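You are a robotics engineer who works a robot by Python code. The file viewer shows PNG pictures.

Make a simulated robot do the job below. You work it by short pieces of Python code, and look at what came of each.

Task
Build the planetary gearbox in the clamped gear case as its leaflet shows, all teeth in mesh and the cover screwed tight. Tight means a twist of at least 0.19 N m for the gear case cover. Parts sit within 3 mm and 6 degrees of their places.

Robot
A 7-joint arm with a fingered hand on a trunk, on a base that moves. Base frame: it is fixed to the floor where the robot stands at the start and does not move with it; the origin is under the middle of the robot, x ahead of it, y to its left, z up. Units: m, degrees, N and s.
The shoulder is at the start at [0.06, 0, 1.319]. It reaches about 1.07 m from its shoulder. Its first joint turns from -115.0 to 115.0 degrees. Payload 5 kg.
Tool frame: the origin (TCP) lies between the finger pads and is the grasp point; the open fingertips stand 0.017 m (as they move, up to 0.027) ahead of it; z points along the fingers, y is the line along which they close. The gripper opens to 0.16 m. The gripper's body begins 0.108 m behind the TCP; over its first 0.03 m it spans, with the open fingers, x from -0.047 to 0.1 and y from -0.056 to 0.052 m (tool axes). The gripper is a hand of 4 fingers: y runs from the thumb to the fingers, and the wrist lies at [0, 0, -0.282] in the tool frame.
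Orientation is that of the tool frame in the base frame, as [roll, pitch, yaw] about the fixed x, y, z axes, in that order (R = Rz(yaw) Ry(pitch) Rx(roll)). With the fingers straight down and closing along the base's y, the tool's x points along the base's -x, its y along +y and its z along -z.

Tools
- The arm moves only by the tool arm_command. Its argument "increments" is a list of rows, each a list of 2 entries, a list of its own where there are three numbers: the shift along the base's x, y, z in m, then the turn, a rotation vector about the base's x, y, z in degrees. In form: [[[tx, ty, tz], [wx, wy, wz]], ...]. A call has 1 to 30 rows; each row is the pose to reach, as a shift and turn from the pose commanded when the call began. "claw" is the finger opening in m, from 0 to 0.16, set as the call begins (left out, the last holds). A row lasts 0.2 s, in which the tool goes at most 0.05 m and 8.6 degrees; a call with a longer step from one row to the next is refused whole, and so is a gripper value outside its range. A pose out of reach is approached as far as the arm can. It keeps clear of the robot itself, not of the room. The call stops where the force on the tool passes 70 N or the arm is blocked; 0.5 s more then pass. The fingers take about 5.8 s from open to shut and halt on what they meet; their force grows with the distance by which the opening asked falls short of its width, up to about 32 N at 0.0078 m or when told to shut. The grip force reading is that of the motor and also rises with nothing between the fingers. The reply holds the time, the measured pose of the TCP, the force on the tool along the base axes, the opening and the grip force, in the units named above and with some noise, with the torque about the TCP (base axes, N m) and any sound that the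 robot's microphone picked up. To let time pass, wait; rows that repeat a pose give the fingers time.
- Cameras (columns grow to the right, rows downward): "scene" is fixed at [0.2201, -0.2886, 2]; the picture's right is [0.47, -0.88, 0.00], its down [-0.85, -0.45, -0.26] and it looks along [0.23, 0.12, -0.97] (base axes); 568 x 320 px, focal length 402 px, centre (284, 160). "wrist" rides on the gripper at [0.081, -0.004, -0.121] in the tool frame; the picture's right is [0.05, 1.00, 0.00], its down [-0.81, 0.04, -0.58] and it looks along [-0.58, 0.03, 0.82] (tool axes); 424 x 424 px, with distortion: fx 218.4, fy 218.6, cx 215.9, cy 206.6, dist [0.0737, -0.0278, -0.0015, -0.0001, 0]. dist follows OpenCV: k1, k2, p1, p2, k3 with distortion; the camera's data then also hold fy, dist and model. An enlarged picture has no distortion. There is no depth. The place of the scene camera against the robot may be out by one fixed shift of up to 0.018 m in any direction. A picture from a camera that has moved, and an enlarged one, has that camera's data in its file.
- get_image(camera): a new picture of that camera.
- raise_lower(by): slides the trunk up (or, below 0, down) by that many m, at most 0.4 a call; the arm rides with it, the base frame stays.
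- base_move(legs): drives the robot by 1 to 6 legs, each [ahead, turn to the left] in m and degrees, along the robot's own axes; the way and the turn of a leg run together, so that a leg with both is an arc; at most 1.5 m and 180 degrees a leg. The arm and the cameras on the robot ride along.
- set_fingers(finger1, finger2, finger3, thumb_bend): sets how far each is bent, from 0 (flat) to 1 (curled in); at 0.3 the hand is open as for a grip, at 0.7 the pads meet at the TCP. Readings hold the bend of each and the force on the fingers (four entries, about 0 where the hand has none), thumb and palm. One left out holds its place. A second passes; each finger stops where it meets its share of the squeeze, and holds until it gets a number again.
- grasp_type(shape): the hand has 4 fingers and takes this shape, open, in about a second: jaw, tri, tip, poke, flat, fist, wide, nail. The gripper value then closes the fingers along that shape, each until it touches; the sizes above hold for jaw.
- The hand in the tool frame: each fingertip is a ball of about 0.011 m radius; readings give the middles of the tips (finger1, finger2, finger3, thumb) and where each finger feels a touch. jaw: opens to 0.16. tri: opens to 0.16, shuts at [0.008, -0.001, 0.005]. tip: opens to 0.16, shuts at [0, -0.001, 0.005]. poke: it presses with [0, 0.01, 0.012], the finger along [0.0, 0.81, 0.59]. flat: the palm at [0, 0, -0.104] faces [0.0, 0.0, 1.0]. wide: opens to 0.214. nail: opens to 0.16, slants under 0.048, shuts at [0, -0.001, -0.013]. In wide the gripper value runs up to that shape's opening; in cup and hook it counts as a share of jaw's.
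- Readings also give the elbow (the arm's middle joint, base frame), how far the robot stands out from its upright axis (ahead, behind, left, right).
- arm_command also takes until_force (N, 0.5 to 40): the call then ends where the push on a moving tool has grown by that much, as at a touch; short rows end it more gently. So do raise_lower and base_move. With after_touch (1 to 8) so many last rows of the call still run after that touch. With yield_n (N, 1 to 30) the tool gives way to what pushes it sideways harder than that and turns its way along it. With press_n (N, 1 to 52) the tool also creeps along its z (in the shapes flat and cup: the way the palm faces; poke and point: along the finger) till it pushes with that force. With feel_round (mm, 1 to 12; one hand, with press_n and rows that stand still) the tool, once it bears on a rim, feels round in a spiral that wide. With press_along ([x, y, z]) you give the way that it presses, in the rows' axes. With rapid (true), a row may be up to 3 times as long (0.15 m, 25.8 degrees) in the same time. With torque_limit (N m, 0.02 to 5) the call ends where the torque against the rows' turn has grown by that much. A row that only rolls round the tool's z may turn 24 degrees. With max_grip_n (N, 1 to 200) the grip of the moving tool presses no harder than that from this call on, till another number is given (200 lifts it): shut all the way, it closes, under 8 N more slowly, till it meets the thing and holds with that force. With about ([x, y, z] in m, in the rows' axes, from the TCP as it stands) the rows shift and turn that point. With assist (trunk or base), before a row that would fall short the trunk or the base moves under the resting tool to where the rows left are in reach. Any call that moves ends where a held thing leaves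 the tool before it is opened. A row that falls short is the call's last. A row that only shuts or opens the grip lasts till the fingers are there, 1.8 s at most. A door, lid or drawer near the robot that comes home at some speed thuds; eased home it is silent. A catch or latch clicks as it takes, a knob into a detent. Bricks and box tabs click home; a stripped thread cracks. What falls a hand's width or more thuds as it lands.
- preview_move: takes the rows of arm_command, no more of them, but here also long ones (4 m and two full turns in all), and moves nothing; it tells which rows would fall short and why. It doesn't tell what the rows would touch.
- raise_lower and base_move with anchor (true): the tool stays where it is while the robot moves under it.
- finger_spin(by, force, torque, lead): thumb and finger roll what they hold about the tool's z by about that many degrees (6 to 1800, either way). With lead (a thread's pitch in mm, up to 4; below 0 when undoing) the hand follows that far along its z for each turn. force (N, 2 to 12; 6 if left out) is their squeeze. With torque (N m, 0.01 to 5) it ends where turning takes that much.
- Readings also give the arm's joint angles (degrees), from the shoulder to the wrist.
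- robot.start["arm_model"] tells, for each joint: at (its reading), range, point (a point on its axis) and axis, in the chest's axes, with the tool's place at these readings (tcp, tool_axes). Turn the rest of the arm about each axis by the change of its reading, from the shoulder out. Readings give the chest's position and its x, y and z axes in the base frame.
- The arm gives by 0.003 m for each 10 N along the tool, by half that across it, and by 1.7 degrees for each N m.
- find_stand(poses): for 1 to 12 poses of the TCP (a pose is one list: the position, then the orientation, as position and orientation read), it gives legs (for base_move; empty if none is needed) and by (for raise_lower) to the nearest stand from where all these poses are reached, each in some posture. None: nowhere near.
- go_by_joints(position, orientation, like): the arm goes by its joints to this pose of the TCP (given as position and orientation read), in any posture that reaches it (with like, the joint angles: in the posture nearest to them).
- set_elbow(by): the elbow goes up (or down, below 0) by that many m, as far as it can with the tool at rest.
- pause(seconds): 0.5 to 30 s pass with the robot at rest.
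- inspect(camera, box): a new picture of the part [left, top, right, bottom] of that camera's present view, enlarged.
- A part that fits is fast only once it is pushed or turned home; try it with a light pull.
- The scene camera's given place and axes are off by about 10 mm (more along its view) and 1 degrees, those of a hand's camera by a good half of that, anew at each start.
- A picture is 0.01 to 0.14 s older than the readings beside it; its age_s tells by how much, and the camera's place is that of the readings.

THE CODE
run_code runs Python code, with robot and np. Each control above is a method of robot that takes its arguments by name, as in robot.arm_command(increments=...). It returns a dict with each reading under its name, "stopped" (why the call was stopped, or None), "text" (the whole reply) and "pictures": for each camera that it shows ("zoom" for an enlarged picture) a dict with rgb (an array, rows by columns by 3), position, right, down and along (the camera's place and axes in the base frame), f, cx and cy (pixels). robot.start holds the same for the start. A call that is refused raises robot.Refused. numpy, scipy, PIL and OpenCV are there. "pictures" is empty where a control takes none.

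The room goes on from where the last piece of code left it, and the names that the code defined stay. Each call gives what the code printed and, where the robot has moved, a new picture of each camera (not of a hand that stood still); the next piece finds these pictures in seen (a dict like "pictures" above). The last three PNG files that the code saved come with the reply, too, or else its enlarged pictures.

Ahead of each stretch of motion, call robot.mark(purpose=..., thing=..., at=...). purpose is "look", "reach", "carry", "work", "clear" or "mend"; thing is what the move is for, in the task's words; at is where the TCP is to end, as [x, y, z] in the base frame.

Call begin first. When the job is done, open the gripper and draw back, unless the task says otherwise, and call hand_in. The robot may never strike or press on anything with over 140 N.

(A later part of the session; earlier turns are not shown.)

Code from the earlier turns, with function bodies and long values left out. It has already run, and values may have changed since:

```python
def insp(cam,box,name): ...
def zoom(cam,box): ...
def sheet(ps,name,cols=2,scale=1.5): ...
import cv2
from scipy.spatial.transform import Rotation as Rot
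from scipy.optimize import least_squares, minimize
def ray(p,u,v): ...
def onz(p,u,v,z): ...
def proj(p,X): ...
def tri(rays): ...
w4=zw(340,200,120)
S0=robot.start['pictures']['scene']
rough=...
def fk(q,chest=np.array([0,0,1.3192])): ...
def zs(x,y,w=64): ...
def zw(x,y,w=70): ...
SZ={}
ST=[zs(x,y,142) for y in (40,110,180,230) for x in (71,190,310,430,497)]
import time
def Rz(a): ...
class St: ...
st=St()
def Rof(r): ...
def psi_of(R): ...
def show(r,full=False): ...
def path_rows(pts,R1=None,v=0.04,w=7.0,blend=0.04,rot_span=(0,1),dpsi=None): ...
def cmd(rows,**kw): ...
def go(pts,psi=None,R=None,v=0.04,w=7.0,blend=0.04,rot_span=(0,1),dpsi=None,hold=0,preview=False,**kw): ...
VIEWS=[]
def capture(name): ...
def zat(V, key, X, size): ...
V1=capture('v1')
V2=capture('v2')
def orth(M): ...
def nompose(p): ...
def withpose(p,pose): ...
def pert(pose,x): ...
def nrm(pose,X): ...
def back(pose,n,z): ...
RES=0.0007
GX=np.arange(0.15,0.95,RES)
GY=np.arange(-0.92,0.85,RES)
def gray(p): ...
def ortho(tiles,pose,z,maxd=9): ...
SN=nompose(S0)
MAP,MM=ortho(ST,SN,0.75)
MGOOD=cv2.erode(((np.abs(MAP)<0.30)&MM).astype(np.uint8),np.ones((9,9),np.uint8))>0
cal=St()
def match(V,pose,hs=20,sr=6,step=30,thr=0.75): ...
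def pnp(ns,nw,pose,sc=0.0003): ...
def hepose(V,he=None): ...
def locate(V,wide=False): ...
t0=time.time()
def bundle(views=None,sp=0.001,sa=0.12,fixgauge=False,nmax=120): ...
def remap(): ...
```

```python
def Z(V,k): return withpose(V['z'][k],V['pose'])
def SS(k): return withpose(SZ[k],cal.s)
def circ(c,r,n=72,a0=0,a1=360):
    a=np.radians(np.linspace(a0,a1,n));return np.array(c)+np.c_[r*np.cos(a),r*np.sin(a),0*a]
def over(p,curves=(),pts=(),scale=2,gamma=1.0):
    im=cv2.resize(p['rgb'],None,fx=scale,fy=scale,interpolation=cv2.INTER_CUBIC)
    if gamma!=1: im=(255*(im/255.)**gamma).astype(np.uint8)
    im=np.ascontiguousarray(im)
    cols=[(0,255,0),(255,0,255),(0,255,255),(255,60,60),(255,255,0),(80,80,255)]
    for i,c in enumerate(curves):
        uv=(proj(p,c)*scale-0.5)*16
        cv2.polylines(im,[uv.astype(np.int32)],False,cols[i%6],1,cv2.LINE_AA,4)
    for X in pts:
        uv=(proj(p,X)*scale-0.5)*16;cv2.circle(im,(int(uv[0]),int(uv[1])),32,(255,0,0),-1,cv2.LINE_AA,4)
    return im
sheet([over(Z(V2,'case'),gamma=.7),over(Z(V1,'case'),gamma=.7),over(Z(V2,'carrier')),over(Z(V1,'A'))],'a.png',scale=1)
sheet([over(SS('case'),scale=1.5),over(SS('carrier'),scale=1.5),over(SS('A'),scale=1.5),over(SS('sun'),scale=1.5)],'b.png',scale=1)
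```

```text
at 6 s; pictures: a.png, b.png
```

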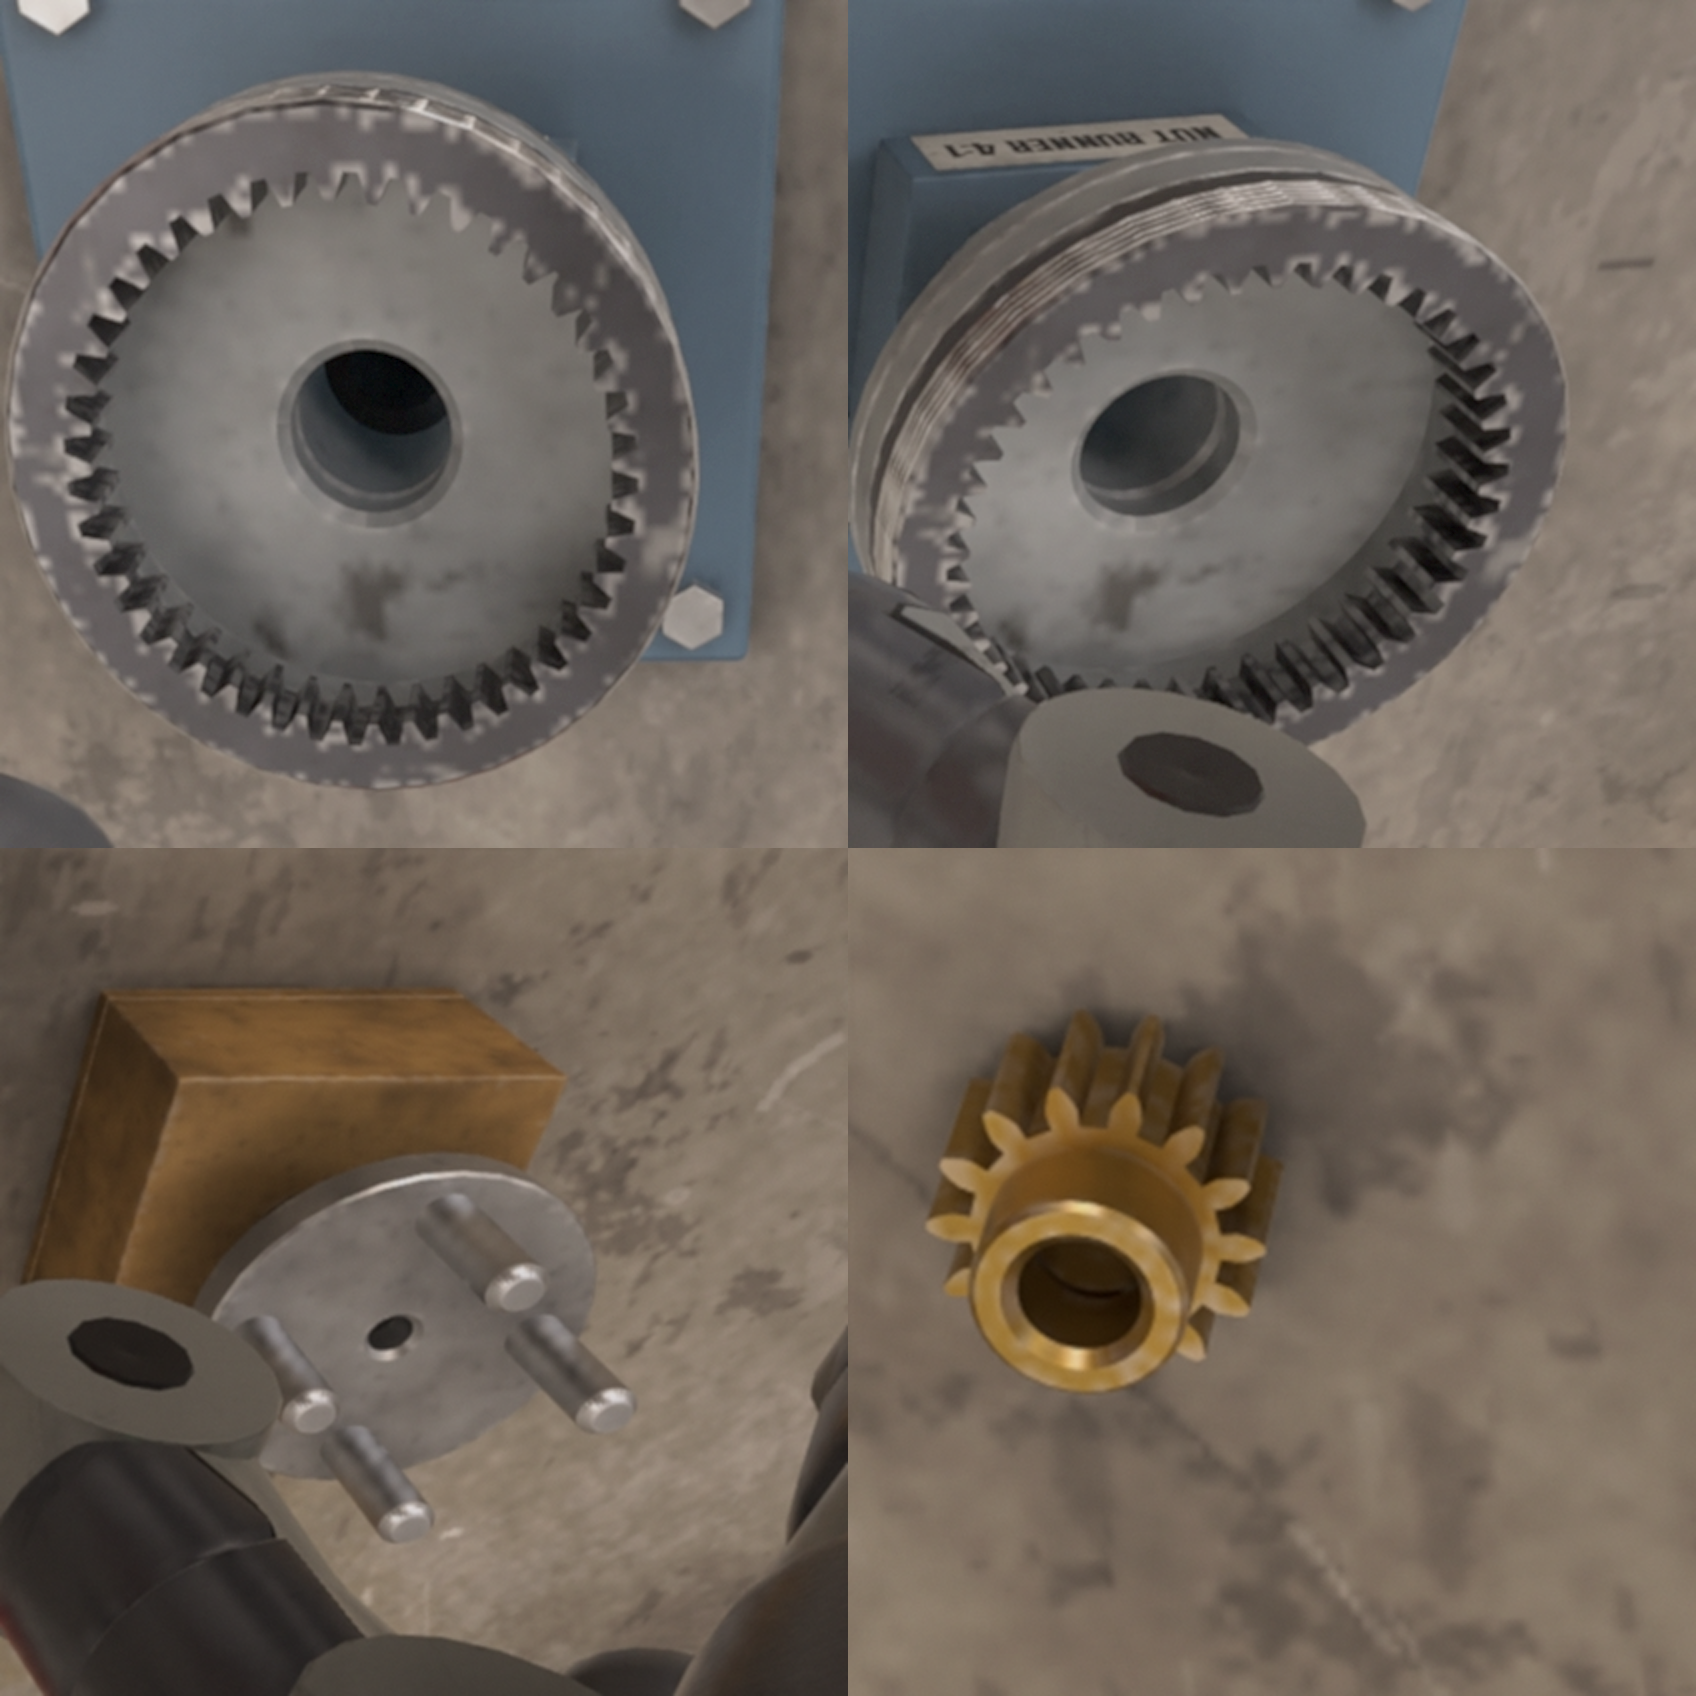

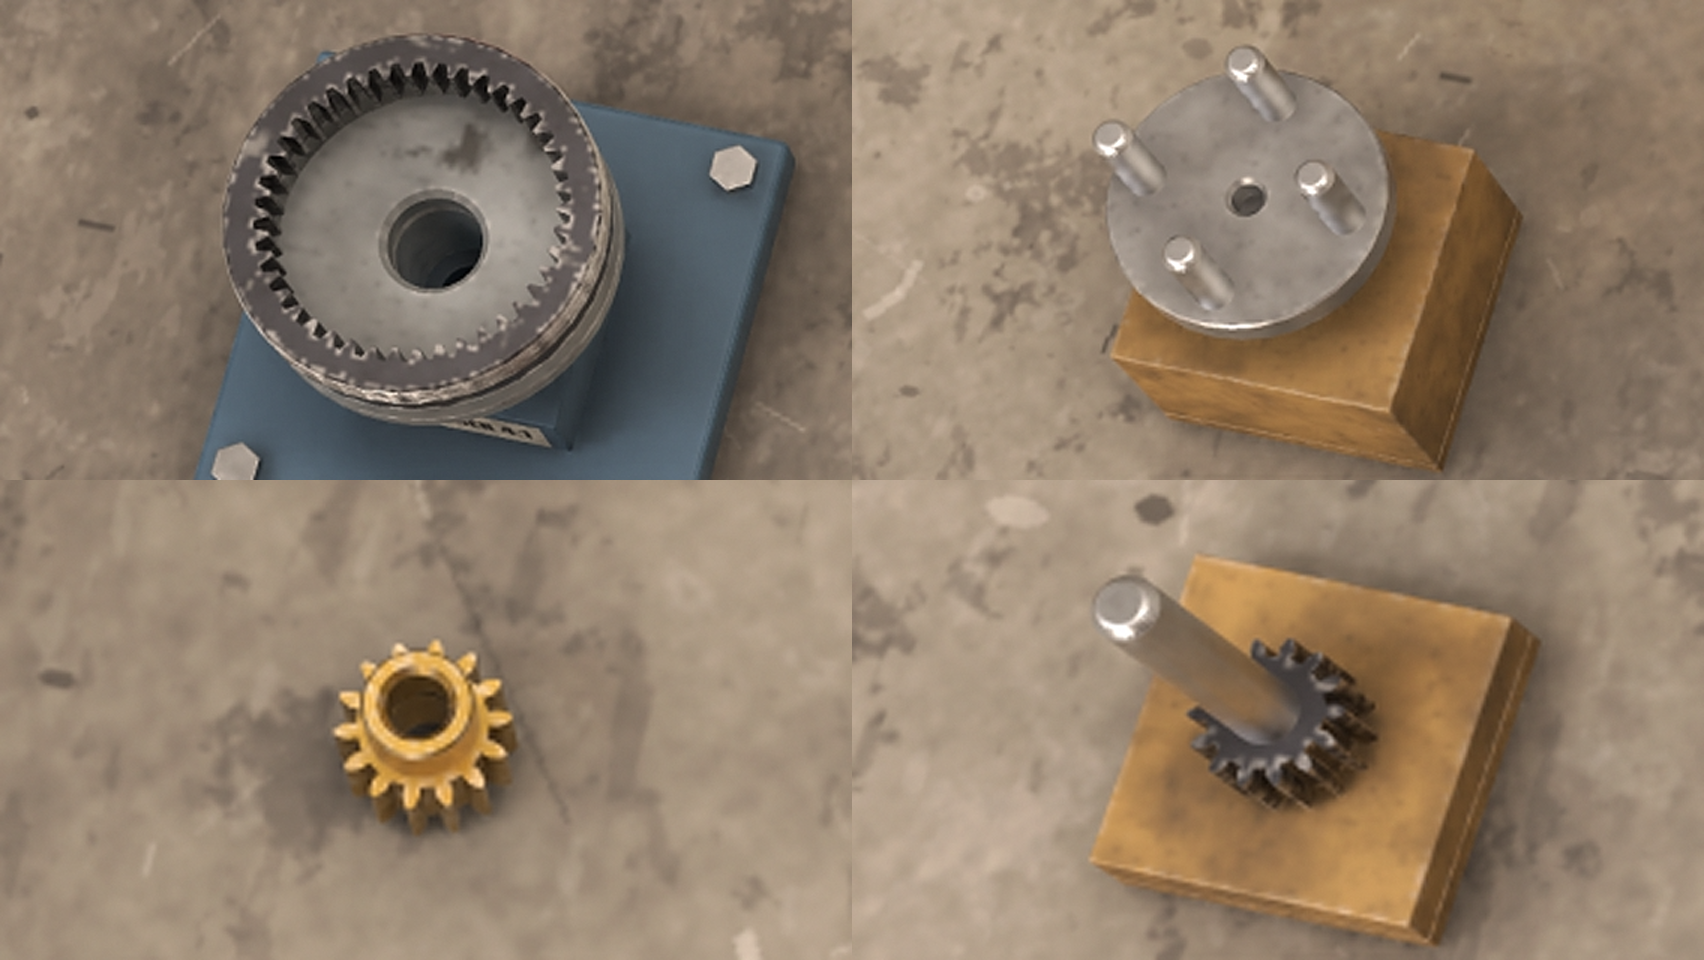

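```python
def T(*obs):
    X,e=tri([ray(p,u/s,v/s) for p,u,v,s in obs]);return X,np.round(np.array(e)*1e3,2)
def rep(n,*obs):
    X,e=T(*obs);print(n,X,'h %.2f'%((X[2]-cal.z)*1e3),e);return X
bore=rep('bore',(Z(V2,'case'),370,432,2),(Z(V1,'case'),1164-848,449,2),(SS('case'),434,241,1.5))
wc=Z(V2,'carrier');sc=SS('carrier')
pins=[rep('pin',(wc,a,b-848,2),(sc,c-852,d,1.5)) for a,b,c,d in [(519,1296,1180,249),(609,1417,1109,134),(409,1528,1243,60),(314,1417,1312,174)]]
ch=rep('carrier hole',(wc,395,1337-848,2),(sc,1246-852,197,1.5))
rep('block',(wc,180,1080-848,2),(sc,1391-852,410,1.5))
pins=np.array(pins);print(pins.mean(0),np.linalg.norm(pins-pins.mean(0),axis=1),np.degrees(np.arctan2(*(pins-pins.mean(0))[:,[1,0]].T)))
wa=Z(V1,'A');sa=SS('A')
At=rep('A top',(wa,1079-848,1300-848,2),(sa,415,705-480,1.5))
t1=rep('A tooth',(wa,1058-848,1089-848,2),(sa,411,809-480,1.5))
t2=rep('A tooth',(wa,1131-848,1093-848,2),(sa,373,795-480,1.5))
print(np.linalg.norm((t1-At)[:2]),np.linalg.norm((t2-At)[:2]))
def rect(p,c,half,res,log=False):
    g=np.arange(-half,half,res)+res/2
    X=np.stack([c[0]+g[None,:]+0*g[:,None],c[1]-g[:,None]+0*g[None,:],np.full((len(g),len(g)),c[2])],-1)
    uv=(proj(p,X)-0.5).astype(np.float32)
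    return cv2.remap(p['rgb'],uv[...,0],uv[...,1],cv2.INTER_CUBIC)
# height of the ring's top face, by plane sweep
g=np.arange(-0.045,0.045,0.00015)+0.000075;rr=np.hypot(*np.meshgrid(g,g));m=(rr>0.034)&(rr<0.040)
def hp(a): 
    a=a.astype(np.float32).mean(2);return cv2.GaussianBlur(a,(0,0),1.5)-cv2.GaussianBlur(a,(0,0),8)
for dz in np.arange(0.014,0.024,0.0005):
    a,b,c=[hp(rect(p,bore+[0,0,dz],0.045,0.00015)) for p in (Z(V2,'case'),Z(V1,'case'),SS('case'))]
    print(round(dz*1e3,2),np.corrcoef(a[m],b[m])[0,1].round(2),np.corrcoef(a[m],c[m])[0,1].round(2))
```

```text
bore [0.4421 0.1483 0.8279] h 65.75 [0.25 0.14 0.36]
pin [0.4567 0.3504 0.8426] h 80.41 [0.04 0.04]
pin [0.4712 0.377  0.8419] h 79.79 [0.15 0.15]
pin [0.4969 0.362  0.8424] h 80.26 [0.02 0.02]
pin [0.4826 0.3363 0.8421] h 79.99 [0.03 0.03]
carrier hole [0.4763 0.356  0.8231] h 61.00 [0.09 0.09]
block [0.4563 0.3192 0.7955] h 33.31 [0.22 0.22]
[0.4768 0.3564 0.8423] [0.021  0.0213 0.0208 0.0209] [-163.3344  105.4749   15.5488  -74.029 ]
A top [ 0.5236 -0.0177  0.7835] h 21.40 [0.03 0.03]
A tooth [ 0.5134 -0.0217  0.7733] h 11.14 [0.08 0.08]
A tooth [ 0.5125 -0.0166  0.7739] h 11.78 [0.09 0.09]
0.010962537067827778 0.011155714311697387
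14.0 0.03 -0.05
14.5 0.04 -0.02
15.0 0.05 0.01
15.5 0.06 0.04
16.0 0.08 0.07
16.5 0.1 0.1
17.0 0.12 0.13
17.5 0.13 0.18
18.0 0.16 0.26
18.5 0.27 0.4
19.0 0.48 0.6
19.5 0.64 0.78
20.0 0.62 0.84
20.5 0.44 0.73
21.0 0.23 0.53
21.5 0.07 0.34
22.0 -0.03 0.18
22.5 -0.07 0.06
23.0 -0.07 -0.02
23.5 -0.05 -0.05
at 6 s; pictures: none, as the robot has not moved
```

```python
ringc=bore+[0,0,0.0198]
ims=[rect(Z(V2,'case'),ringc,0.045,0.00011),rect(SS('case'),ringc,0.045,0.00011)]
ims=[(255*(i/255.)**.7).astype(np.uint8) for i in ims]
sheet(ims,'a.png',scale=1)
Ac=np.r_[At[:2],cal.z+0.0118]
sunc=onz(SS('sun'),(1270-852)/1.5,(712-480)/1.5,cal.z+0.024)
print(sunc)
sheet([rect(wa,Ac,0.016,0.00006),rect(Z(V2,'A'),Ac,0.016,0.00006),rect(sa,Ac,0.016,0.00006),rect(SS('sun'),sunc,0.016,0.00006),rect(wa,At,0.016,0.00006),rect(Z(V2,'A'),At,0.016,0.00006)],'b.png',scale=1,cols=3)
def polar(p,c,r,n=720,ch=None):
    a=np.arange(n)*2*np.pi/n
    X=np.array(c)+np.c_[r*np.cos(a),r*np.sin(a),0*a]
    uv=(proj(p,X)-0.5).astype(np.float32)
    im=p['rgb'].astype(np.float32).mean(2) if ch is None else ch(p['rgb'].astype(np.float32))
    return cv2.remap(im,uv[None,:,0],uv[None,:,1],cv2.INTER_LINEAR)[0]
for p in (Z(V2,'case'),SS('case')):
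    for r_ in (0.031,0.032,0.0325):
        F=np.fft.rfft(polar(p,ringc,r_));k=20+np.abs(F[20:70]).argmax();print(k,np.degrees(-np.angle(-F[k]))/k)
```

```text
[0.32   0.3935 0.7861]
42 3.3363850911458335
42 3.327560788109189
42 3.3533267066592263
42 2.984928494408017
42 3.0980162847609747
42 3.1479270571754094
at 6 s; pictures: a.png, b.png
```

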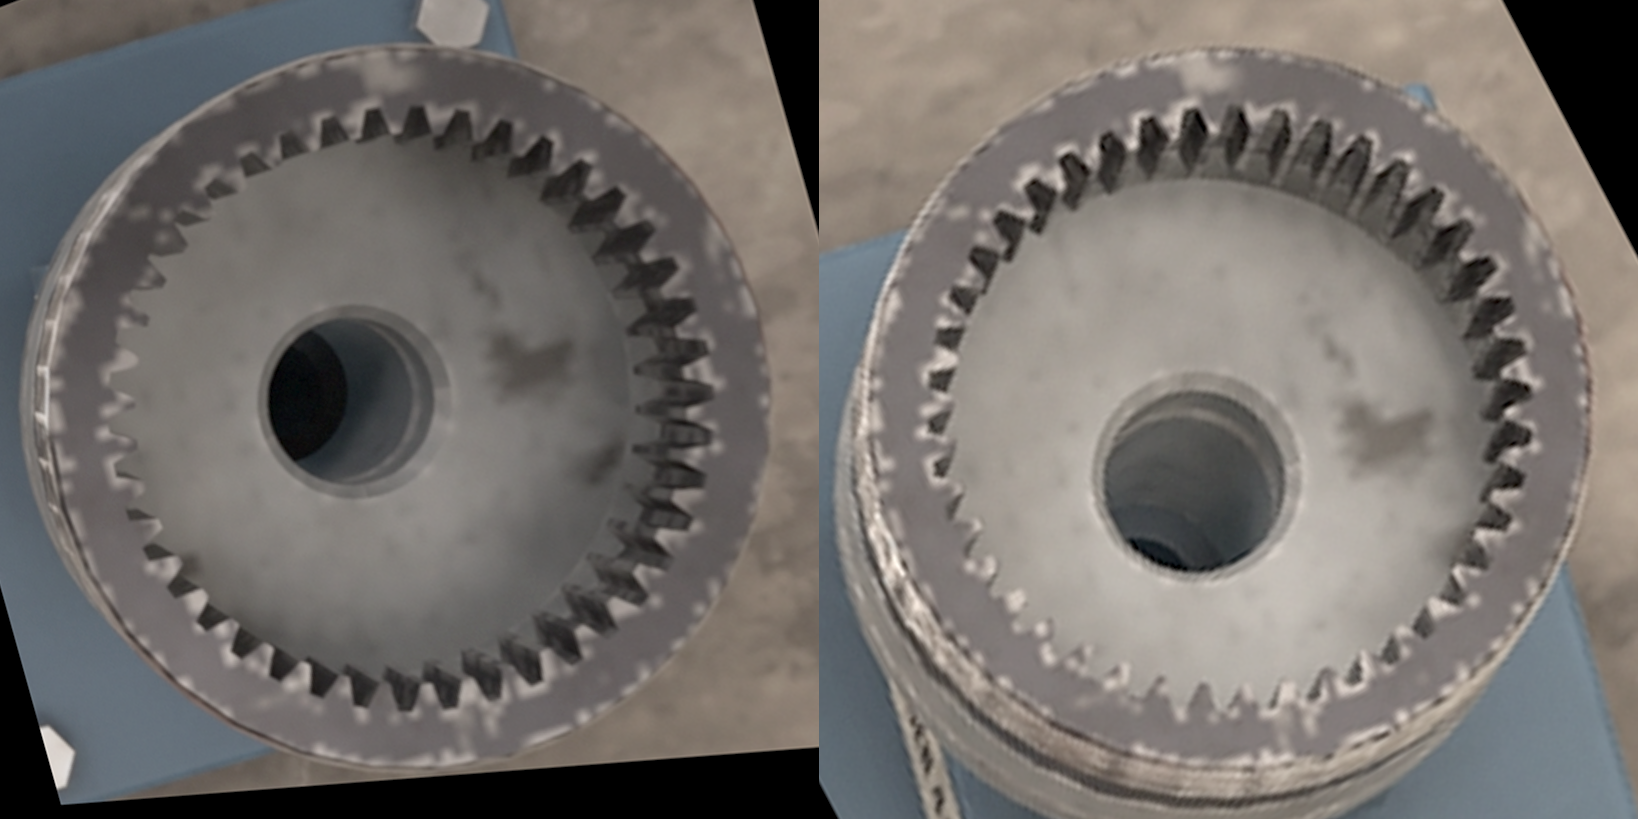

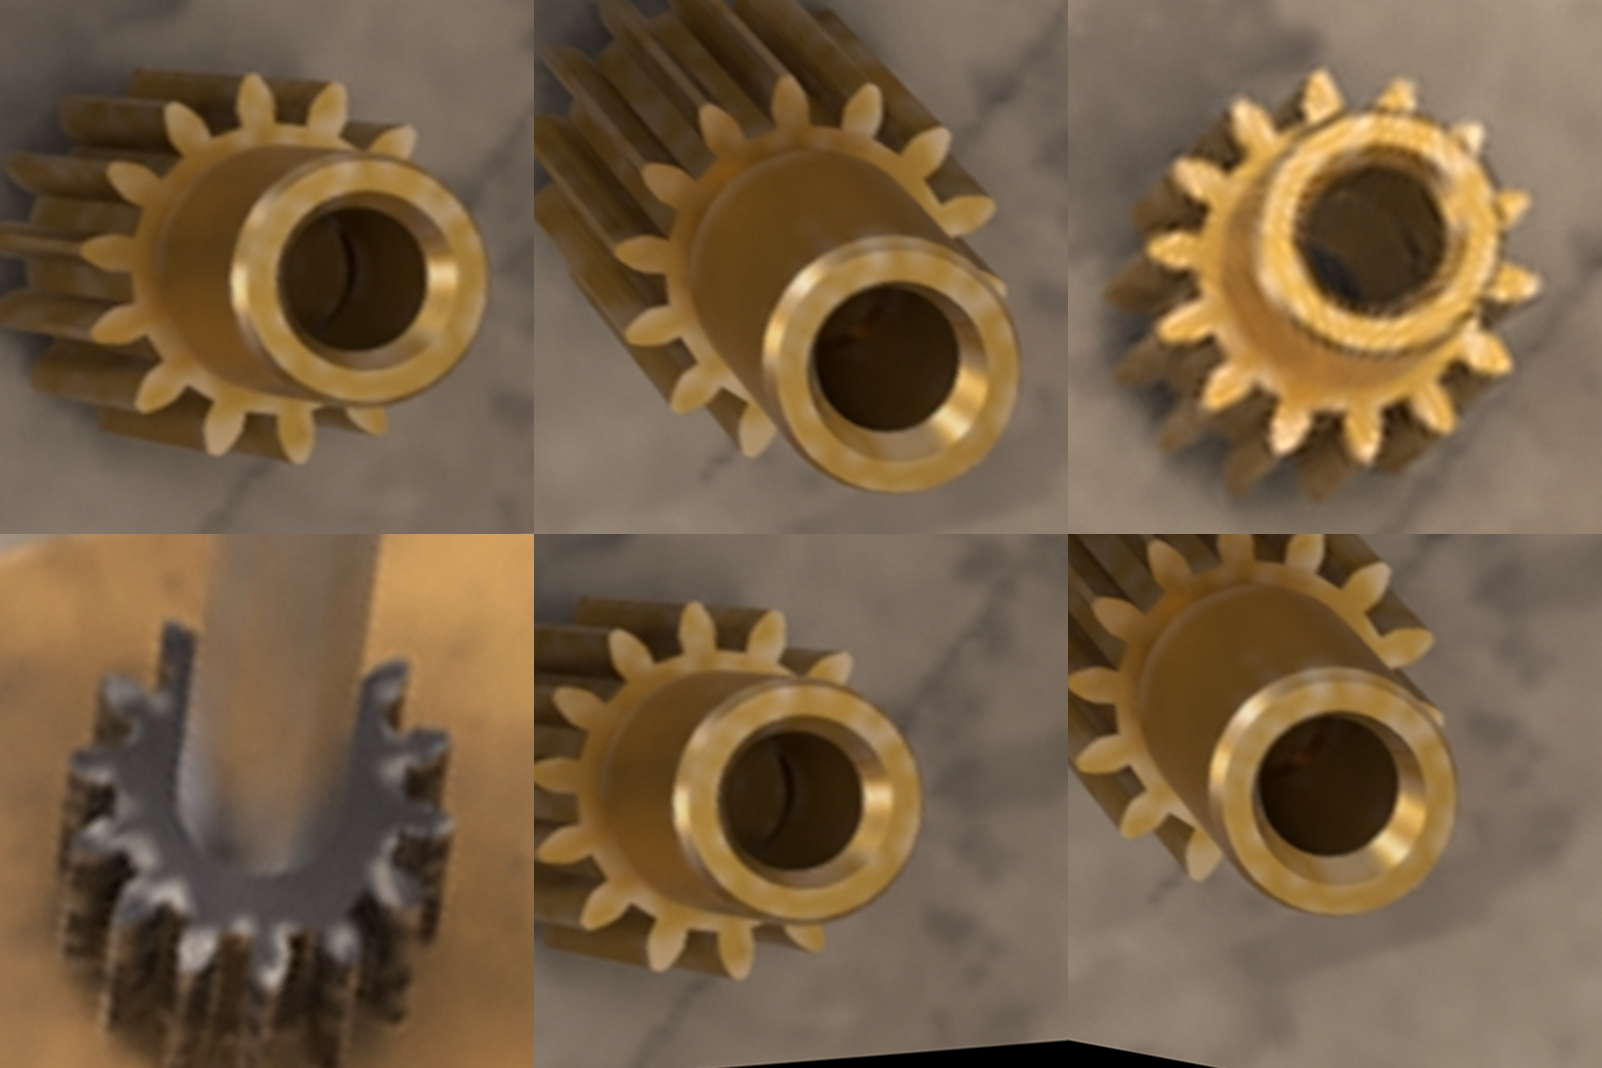

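```python
# camera in the tool frame
def mount():
    Rs=[];ts=[]
    for V in VIEWS:
        R,t=nompose(V['tiles'][0]);Rt=Rof(V['r']);Rs.append(Rt.T@R);ts.append(Rt.T@(t-V['r']['position']))
    return orth(np.mean(Rs,0)),np.mean(ts,0)
print(mount())
MR=mount()[0];MT=np.array([0.0813,-0.0043,-0.1213])
def camtool(): return MR@Rot.from_rotvec(cal.he[:3]).as_matrix(),MT+MR@cal.he[3:]
def sphere(p,c,r):
    d=np.array(c)-p['position'];L=np.linalg.norm(d);d/=L
    u=np.cross(d,[0.3,0.5,0.1]);u/=np.linalg.norm(u);v=np.cross(d,u);a=np.linspace(0,2*np.pi,60)
    return np.array(c)-d*r*r/L+r*np.sqrt(1-(r/L)**2)*(np.outer(np.cos(a),u)+np.outer(np.sin(a),v))
ft=st.last['fingertips']
V2['z']['th']=zw(125,205,90);V2['z']['f2']=zw(300,215,90)
ims=[]
for k,c in(('th',ft[3]),('f2',ft[1])):
    p=withpose(V2['z'][k],camtool());ims.append(over(p,[sphere(p,c,0.011),np.array([c,np.array(c)-[0,0,0.04]])],[c],gamma=.7))
sheet(ims,'a.png',scale=1)
p=withpose(robot.start['pictures']['wrist'],camtool())
sheet([over(p,[sphere(p,c,0.011) for c in robot.start['fingertips']],scale=3,gamma=.7)],'b.png',cols=1,scale=1)
sheet([zs(180,100,70)],'c.png',cols=1,scale=2)
```

```text
(array([[ 0.0536, -0.8152, -0.5767],
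       [ 0.9986,  0.0437,  0.031 ],
       [-0.0001, -0.5775,  0.8164]]), array([ 0.082 , -0.0047, -0.1219]))
at 6 s; pictures: a.png, b.png, c.png
```

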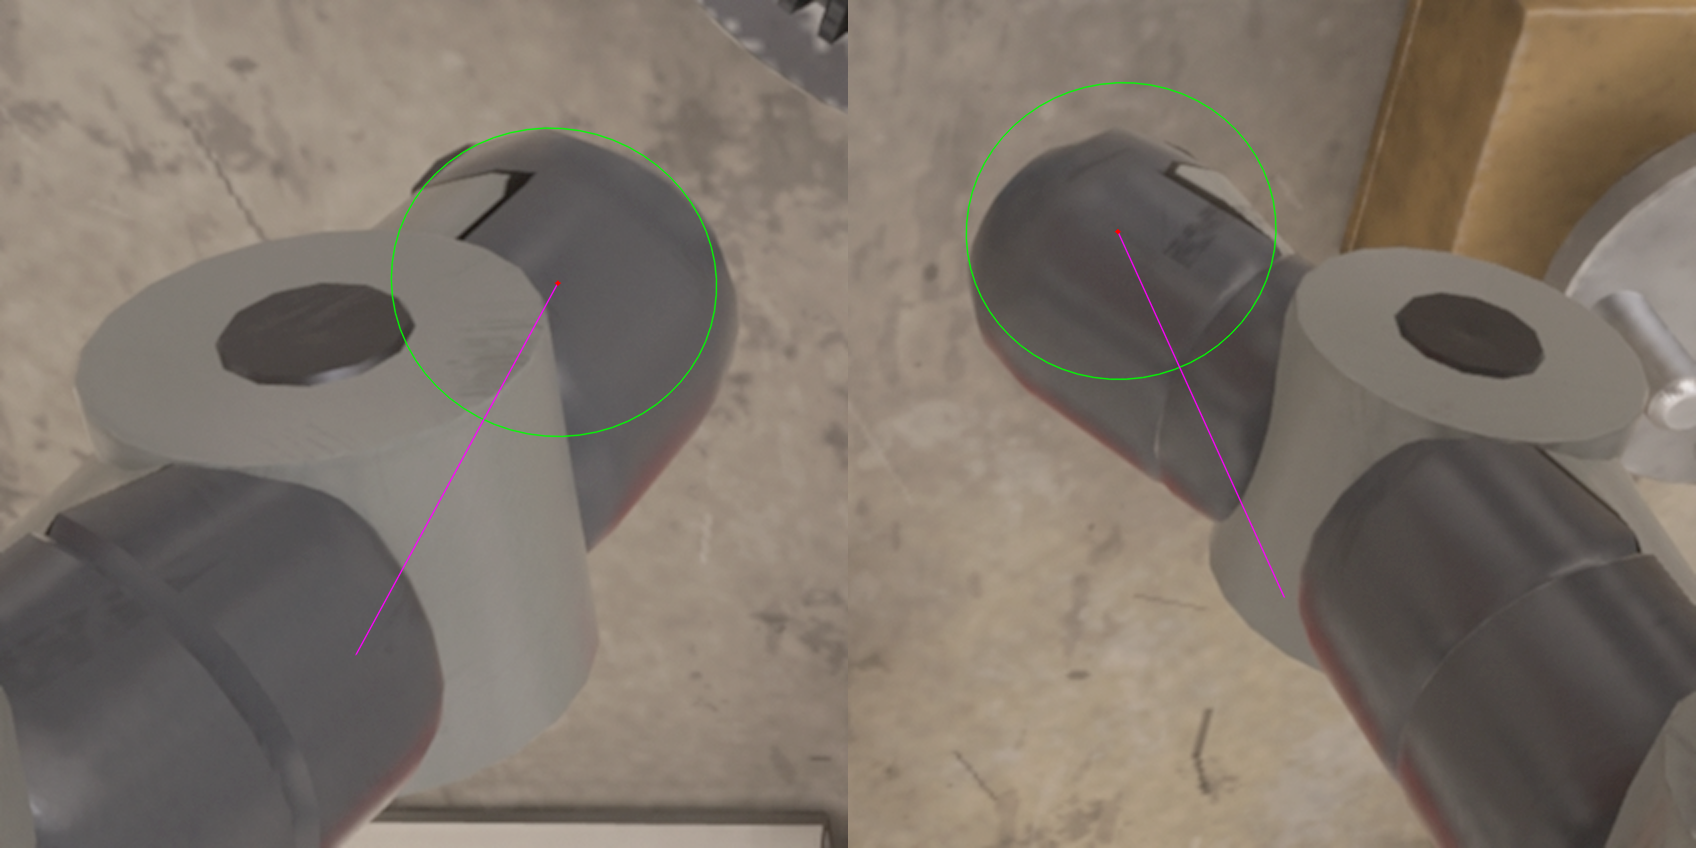

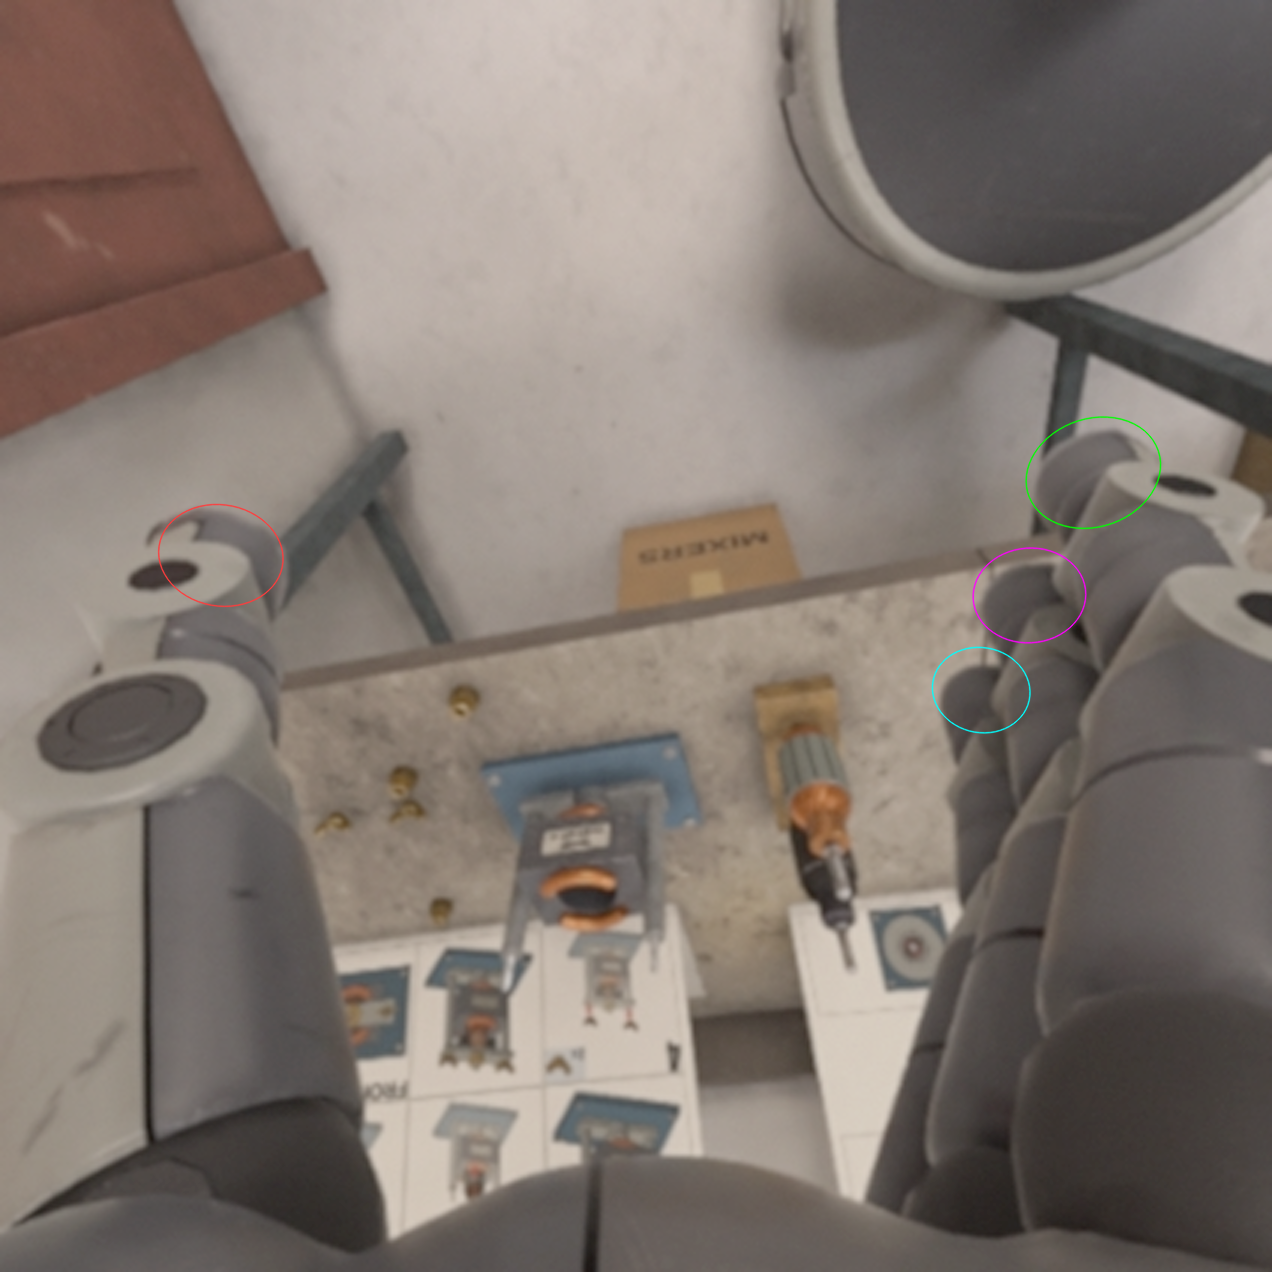

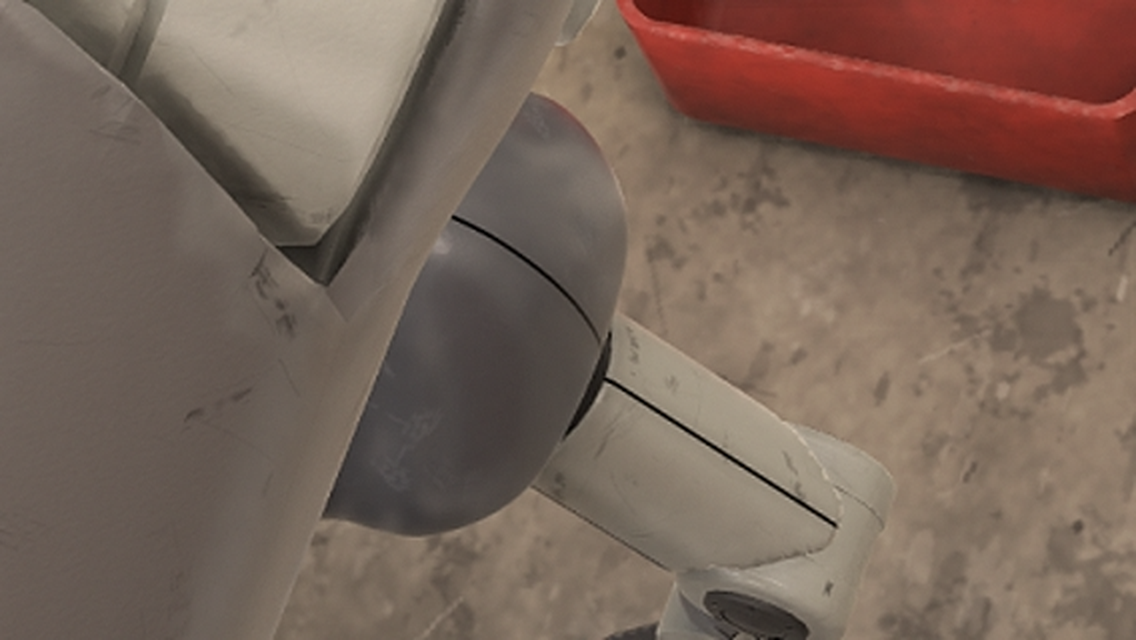

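```python
f0=robot.start['fingertips'];pw0=robot.start['pictures']['wrist']
SIL=[]
for u,v in [(972,260),(985,205),(1010,175),(1050,150),(1113,130)]: SIL.append((V2['z']['f2'],(u-848)/2,v/2,[0,0.048,0.0073],0.011))
for u,v in [(737,300),(725,255),(700,210),(660,172),(600,143),(550,131)]: SIL.append((V2['z']['th'],u/2,v/2,[0,-0.0501,0.004],0.013))
for u,v in [(1311,1020),(1325,962),(1380,910),(1490,880)]: SIL.append((w4,(u-848)/2,(v-848)/2,[0.03,0.0897,0.007],0.011))
for u,v in [(1191,1280),(1205,1232),(1250,1197),(1340,1184)]: SIL.append((w4,(u-848)/2,(v-848)/2,[0,0.0897,0.007],0.011))
for u,v in [(1096,1505),(1110,1460),(1150,1432),(1210,1424)]: SIL.append((w4,(u-848)/2,(v-848)/2,[-0.03,0.0897,0.007],0.011))
for u,v in [(283,565),(265,530),(215,513)]: SIL.append((pw0,u/3,v/3,[0,-0.092,0.0038],0.013))
def silres(he,dr):
    ct=(MR@Rot.from_rotvec(he[:3]).as_matrix(),MT+MR@he[3:]);o=[]
    for p,u,v,c,r_ in SIL:
        a,d=ray(withpose(p,ct),u,v);o.append(np.linalg.norm(np.cross(np.array(c)-a,d))-r_-dr)
    return np.array(o)*1e3
s=least_squares(lambda x:silres(np.r_[cal.he[:3],x[:3]],x[3]),np.zeros(4),x_scale=1e-3);print(s.x*1e3,MR@s.x[:3]*1e3,s.fun)
s=least_squares(lambda x:silres(np.r_[cal.he[:3],x[:3]],0),np.zeros(3),x_scale=1e-3);print(s.x*1e3,MR@s.x[:3]*1e3,s.fun)
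```

```text
[ 0.5296 -1.4432  2.1334  0.2396] [-0.0253  0.5319  2.5751] [ 0.1267  0.5855  0.4359  0.0591 -0.0345  0.0791  0.1742  0.3223  0.3353  0.2613  0.4151 -0.4277 -0.1813 -0.43   -0.2778 -0.1446  0.4124  0.1155 -0.2903
 -0.1655  0.2311 -0.1974 -0.63   -0.4719  0.2333 -0.5357]
[ 0.5253 -1.1813  1.7319] [-0.0076  0.5266  2.0961] [ 0.2458  0.6326  0.4495  0.0518 -0.0294  0.1789  0.2253  0.3367  0.331   0.2631  0.4422 -0.3861 -0.2063 -0.4531 -0.1624 -0.1121  0.3696  0.0556 -0.2461
 -0.1113  0.178  -0.2897 -0.6678 -0.4668  0.1716 -0.5167]
at 6 s; pictures: none, as the robot has not moved
```

```python
import inspect as _i
HE0=np.array([0.00053,-0.0013,0.0019])
def bundle(views=None,sp=0.0004,sa=0.04,nmax=120,apply=True):
    views=[V for V in (views or VIEWS) if 'ns' in V]
    rs=np.random.RandomState(0);idx=[rs.permutation(len(V['ns']))[:nmax] for V in views]
    x0=np.r_[Rot.from_matrix(SN[0].T@cal.s[0]).as_rotvec(),cal.s[1]-SN[1],cal.z,cal.he,np.zeros(6*len(views))]
    def f(x,rep=False):
        s=pert(SN,x[:6]);z=x[6];he=x[7:13]
        out=[x[:3]/np.radians(1),x[3:6]/0.015,he[:3]/np.radians(0.6),(he[3:]-HE0)/0.001]
        for i,V in enumerate(views):
            ps=pert(V['pose'],x[13+6*i:19+6*i]);h=hepose(V,he)
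            e=(back(ps,V['nw'][idx[i]],z)-back(s,V['ns'][idx[i]],z))[:,:2]
            dr=Rot.from_matrix(ps[0]@h[0].T).as_rotvec(degrees=True)
            out+=[e.ravel()/0.0001,(ps[1]-h[1])/sp,dr/sa]
            if rep: print(V['name'],'rms %.3f'%(e.std()*1e3),'dpos',(ps[1]-h[1])*1e3,'drot',dr)
        return np.concatenate(out)
    s=least_squares(f,x0,x_scale=1e-3,method='lm');x=s.x;f(x,True)
    sd=np.sqrt(np.diag(np.linalg.inv(s.jac.T@s.jac)))
    if apply:
        cal.s=pert(SN,x[:6]);cal.z=x[6];cal.he=x[7:13]
        for i,V in enumerate(views): V['pose']=pert(V['pose'],x[13+6*i:19+6*i])
    print('scene',np.degrees(x[:3]),x[3:6]*1e3,'z',x[6],'+-',sd[6]);print('he',np.degrees(x[7:10]),x[10:13]*1e3,'tool',MR@x[10:13]*1e3)
bundle();remap()
def remeasure():
    global bore,pins,ch,At,ringc
    bore=rep('bore',(Z(V2,'case'),370,432,2),(Z(V1,'case'),1164-848,443,2),(SS('case'),434,241,1.5))
    wc=Z(V2,'carrier');sc=SS('carrier')
    pins=np.array([T((wc,a,b-848,2),(sc,c-852,d,1.5))[0] for a,b,c,d in [(519,1296,1180,249),(609,1417,1109,134),(409,1528,1243,60),(314,1417,1312,174)]])
    ch=rep('carrier hole',(wc,395,1337-848,2),(sc,1246-852,197,1.5));print(pins.mean(0))
    ringc=bore+[0,0,0.0198]
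remeasure()
def tcp(V):
    Rc,tc=camtool();R=V['pose'][0]@Rc.T;return V['pose'][1]-R@tc,R
def look(name):
    V=capture(name);locate(V,True);p,R=tcp(V);V['tcp']=p;V['R']=R
    print('  tcp',p,'psi %.2f'%psi_of(R),'zaxis tilt deg',np.degrees(R[:2,2]),'cmd-tcp mm',(st.p-p)*1e3)
    return V
cc=pins.mean(0)
r=go([[cc[0],cc[1]-0.03,0.905],[cc[0],cc[1],cc[2]+0.03]],psi=16,v=0.03,hold=1)
V3=look('v3')
sheet([zat(V3,'carrier',cc-[0,0,0.01],0.085),zat(V3,'sun',[0.32,0.393,0.80],0.12),zat(V3,'cover',[0.6,0.56,0.79],0.14)],'a.png',scale=2)
```

```text
start rms 0.057 dpos [-0.0215  0.0813 -0.0148] drot [ 0.0543 -0.0186  0.0145]
v1 rms 0.049 dpos [ 0.0717 -0.2619 -0.4016] drot [-0.0146  0.0018 -0.0066]
v2 rms 0.048 dpos [-0.0534  0.1861  0.4312] drot [-0.0428  0.0047 -0.0056]
scene [ 0.1557 -0.0301  0.2972] [  4.449   -7.7614 -20.9107] z 0.7581369565677895 +- 0.0010659755957604842
he [-0.2672  0.1564 -0.5381] [ 0.5573 -1.2388  1.8275] tool [-0.0141  0.559   2.2073]
bore [0.441  0.148  0.8232] h 65.07 [0.22 0.59 0.58]
carrier hole [0.4754 0.3556 0.8191] h 60.98 [0.09 0.09]
[0.4759 0.356  0.8382]
stopped: None {'t': 8.2, 'position': [0.4758, 0.3573, 0.8669], 'orientation': [-179.7, -0.3, -164.0], 'ft_force': [-0.8, -0.2, 0.1], 'moment': [-0.01, -0.01, 0.01], 'grip_width': 0.0738, 'finger_force': 0.1, 'finger forces': [0.0, 0.0, 0.1, 0.1, 0.0, 0.0], 'fingertips': [[0.0298, 0.1245, -0.0151], [0.0006, 0.048, 0.0073], [-0.0302, 0.1249, -0.0152], [-0.0001, -0.0501, 0.004]], 'joint angles': [-12.3, 66.6, 36.9, 97.4, -73.2, 45.7, -33.9]}
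v3 n 288 323 med mm 0.050 vs reading mm [ 0.1447 -0.0523  1.1243] deg [0.074  0.0535 0.0263]
  tcp [0.4747 0.3563 0.8674] psi 15.91 zaxis tilt deg [-0.1851 -0.3738] cmd-tcp mm [ 1.27   -0.2644  0.8231]
at 8 s; pictures: scene, wrist, a.png
```

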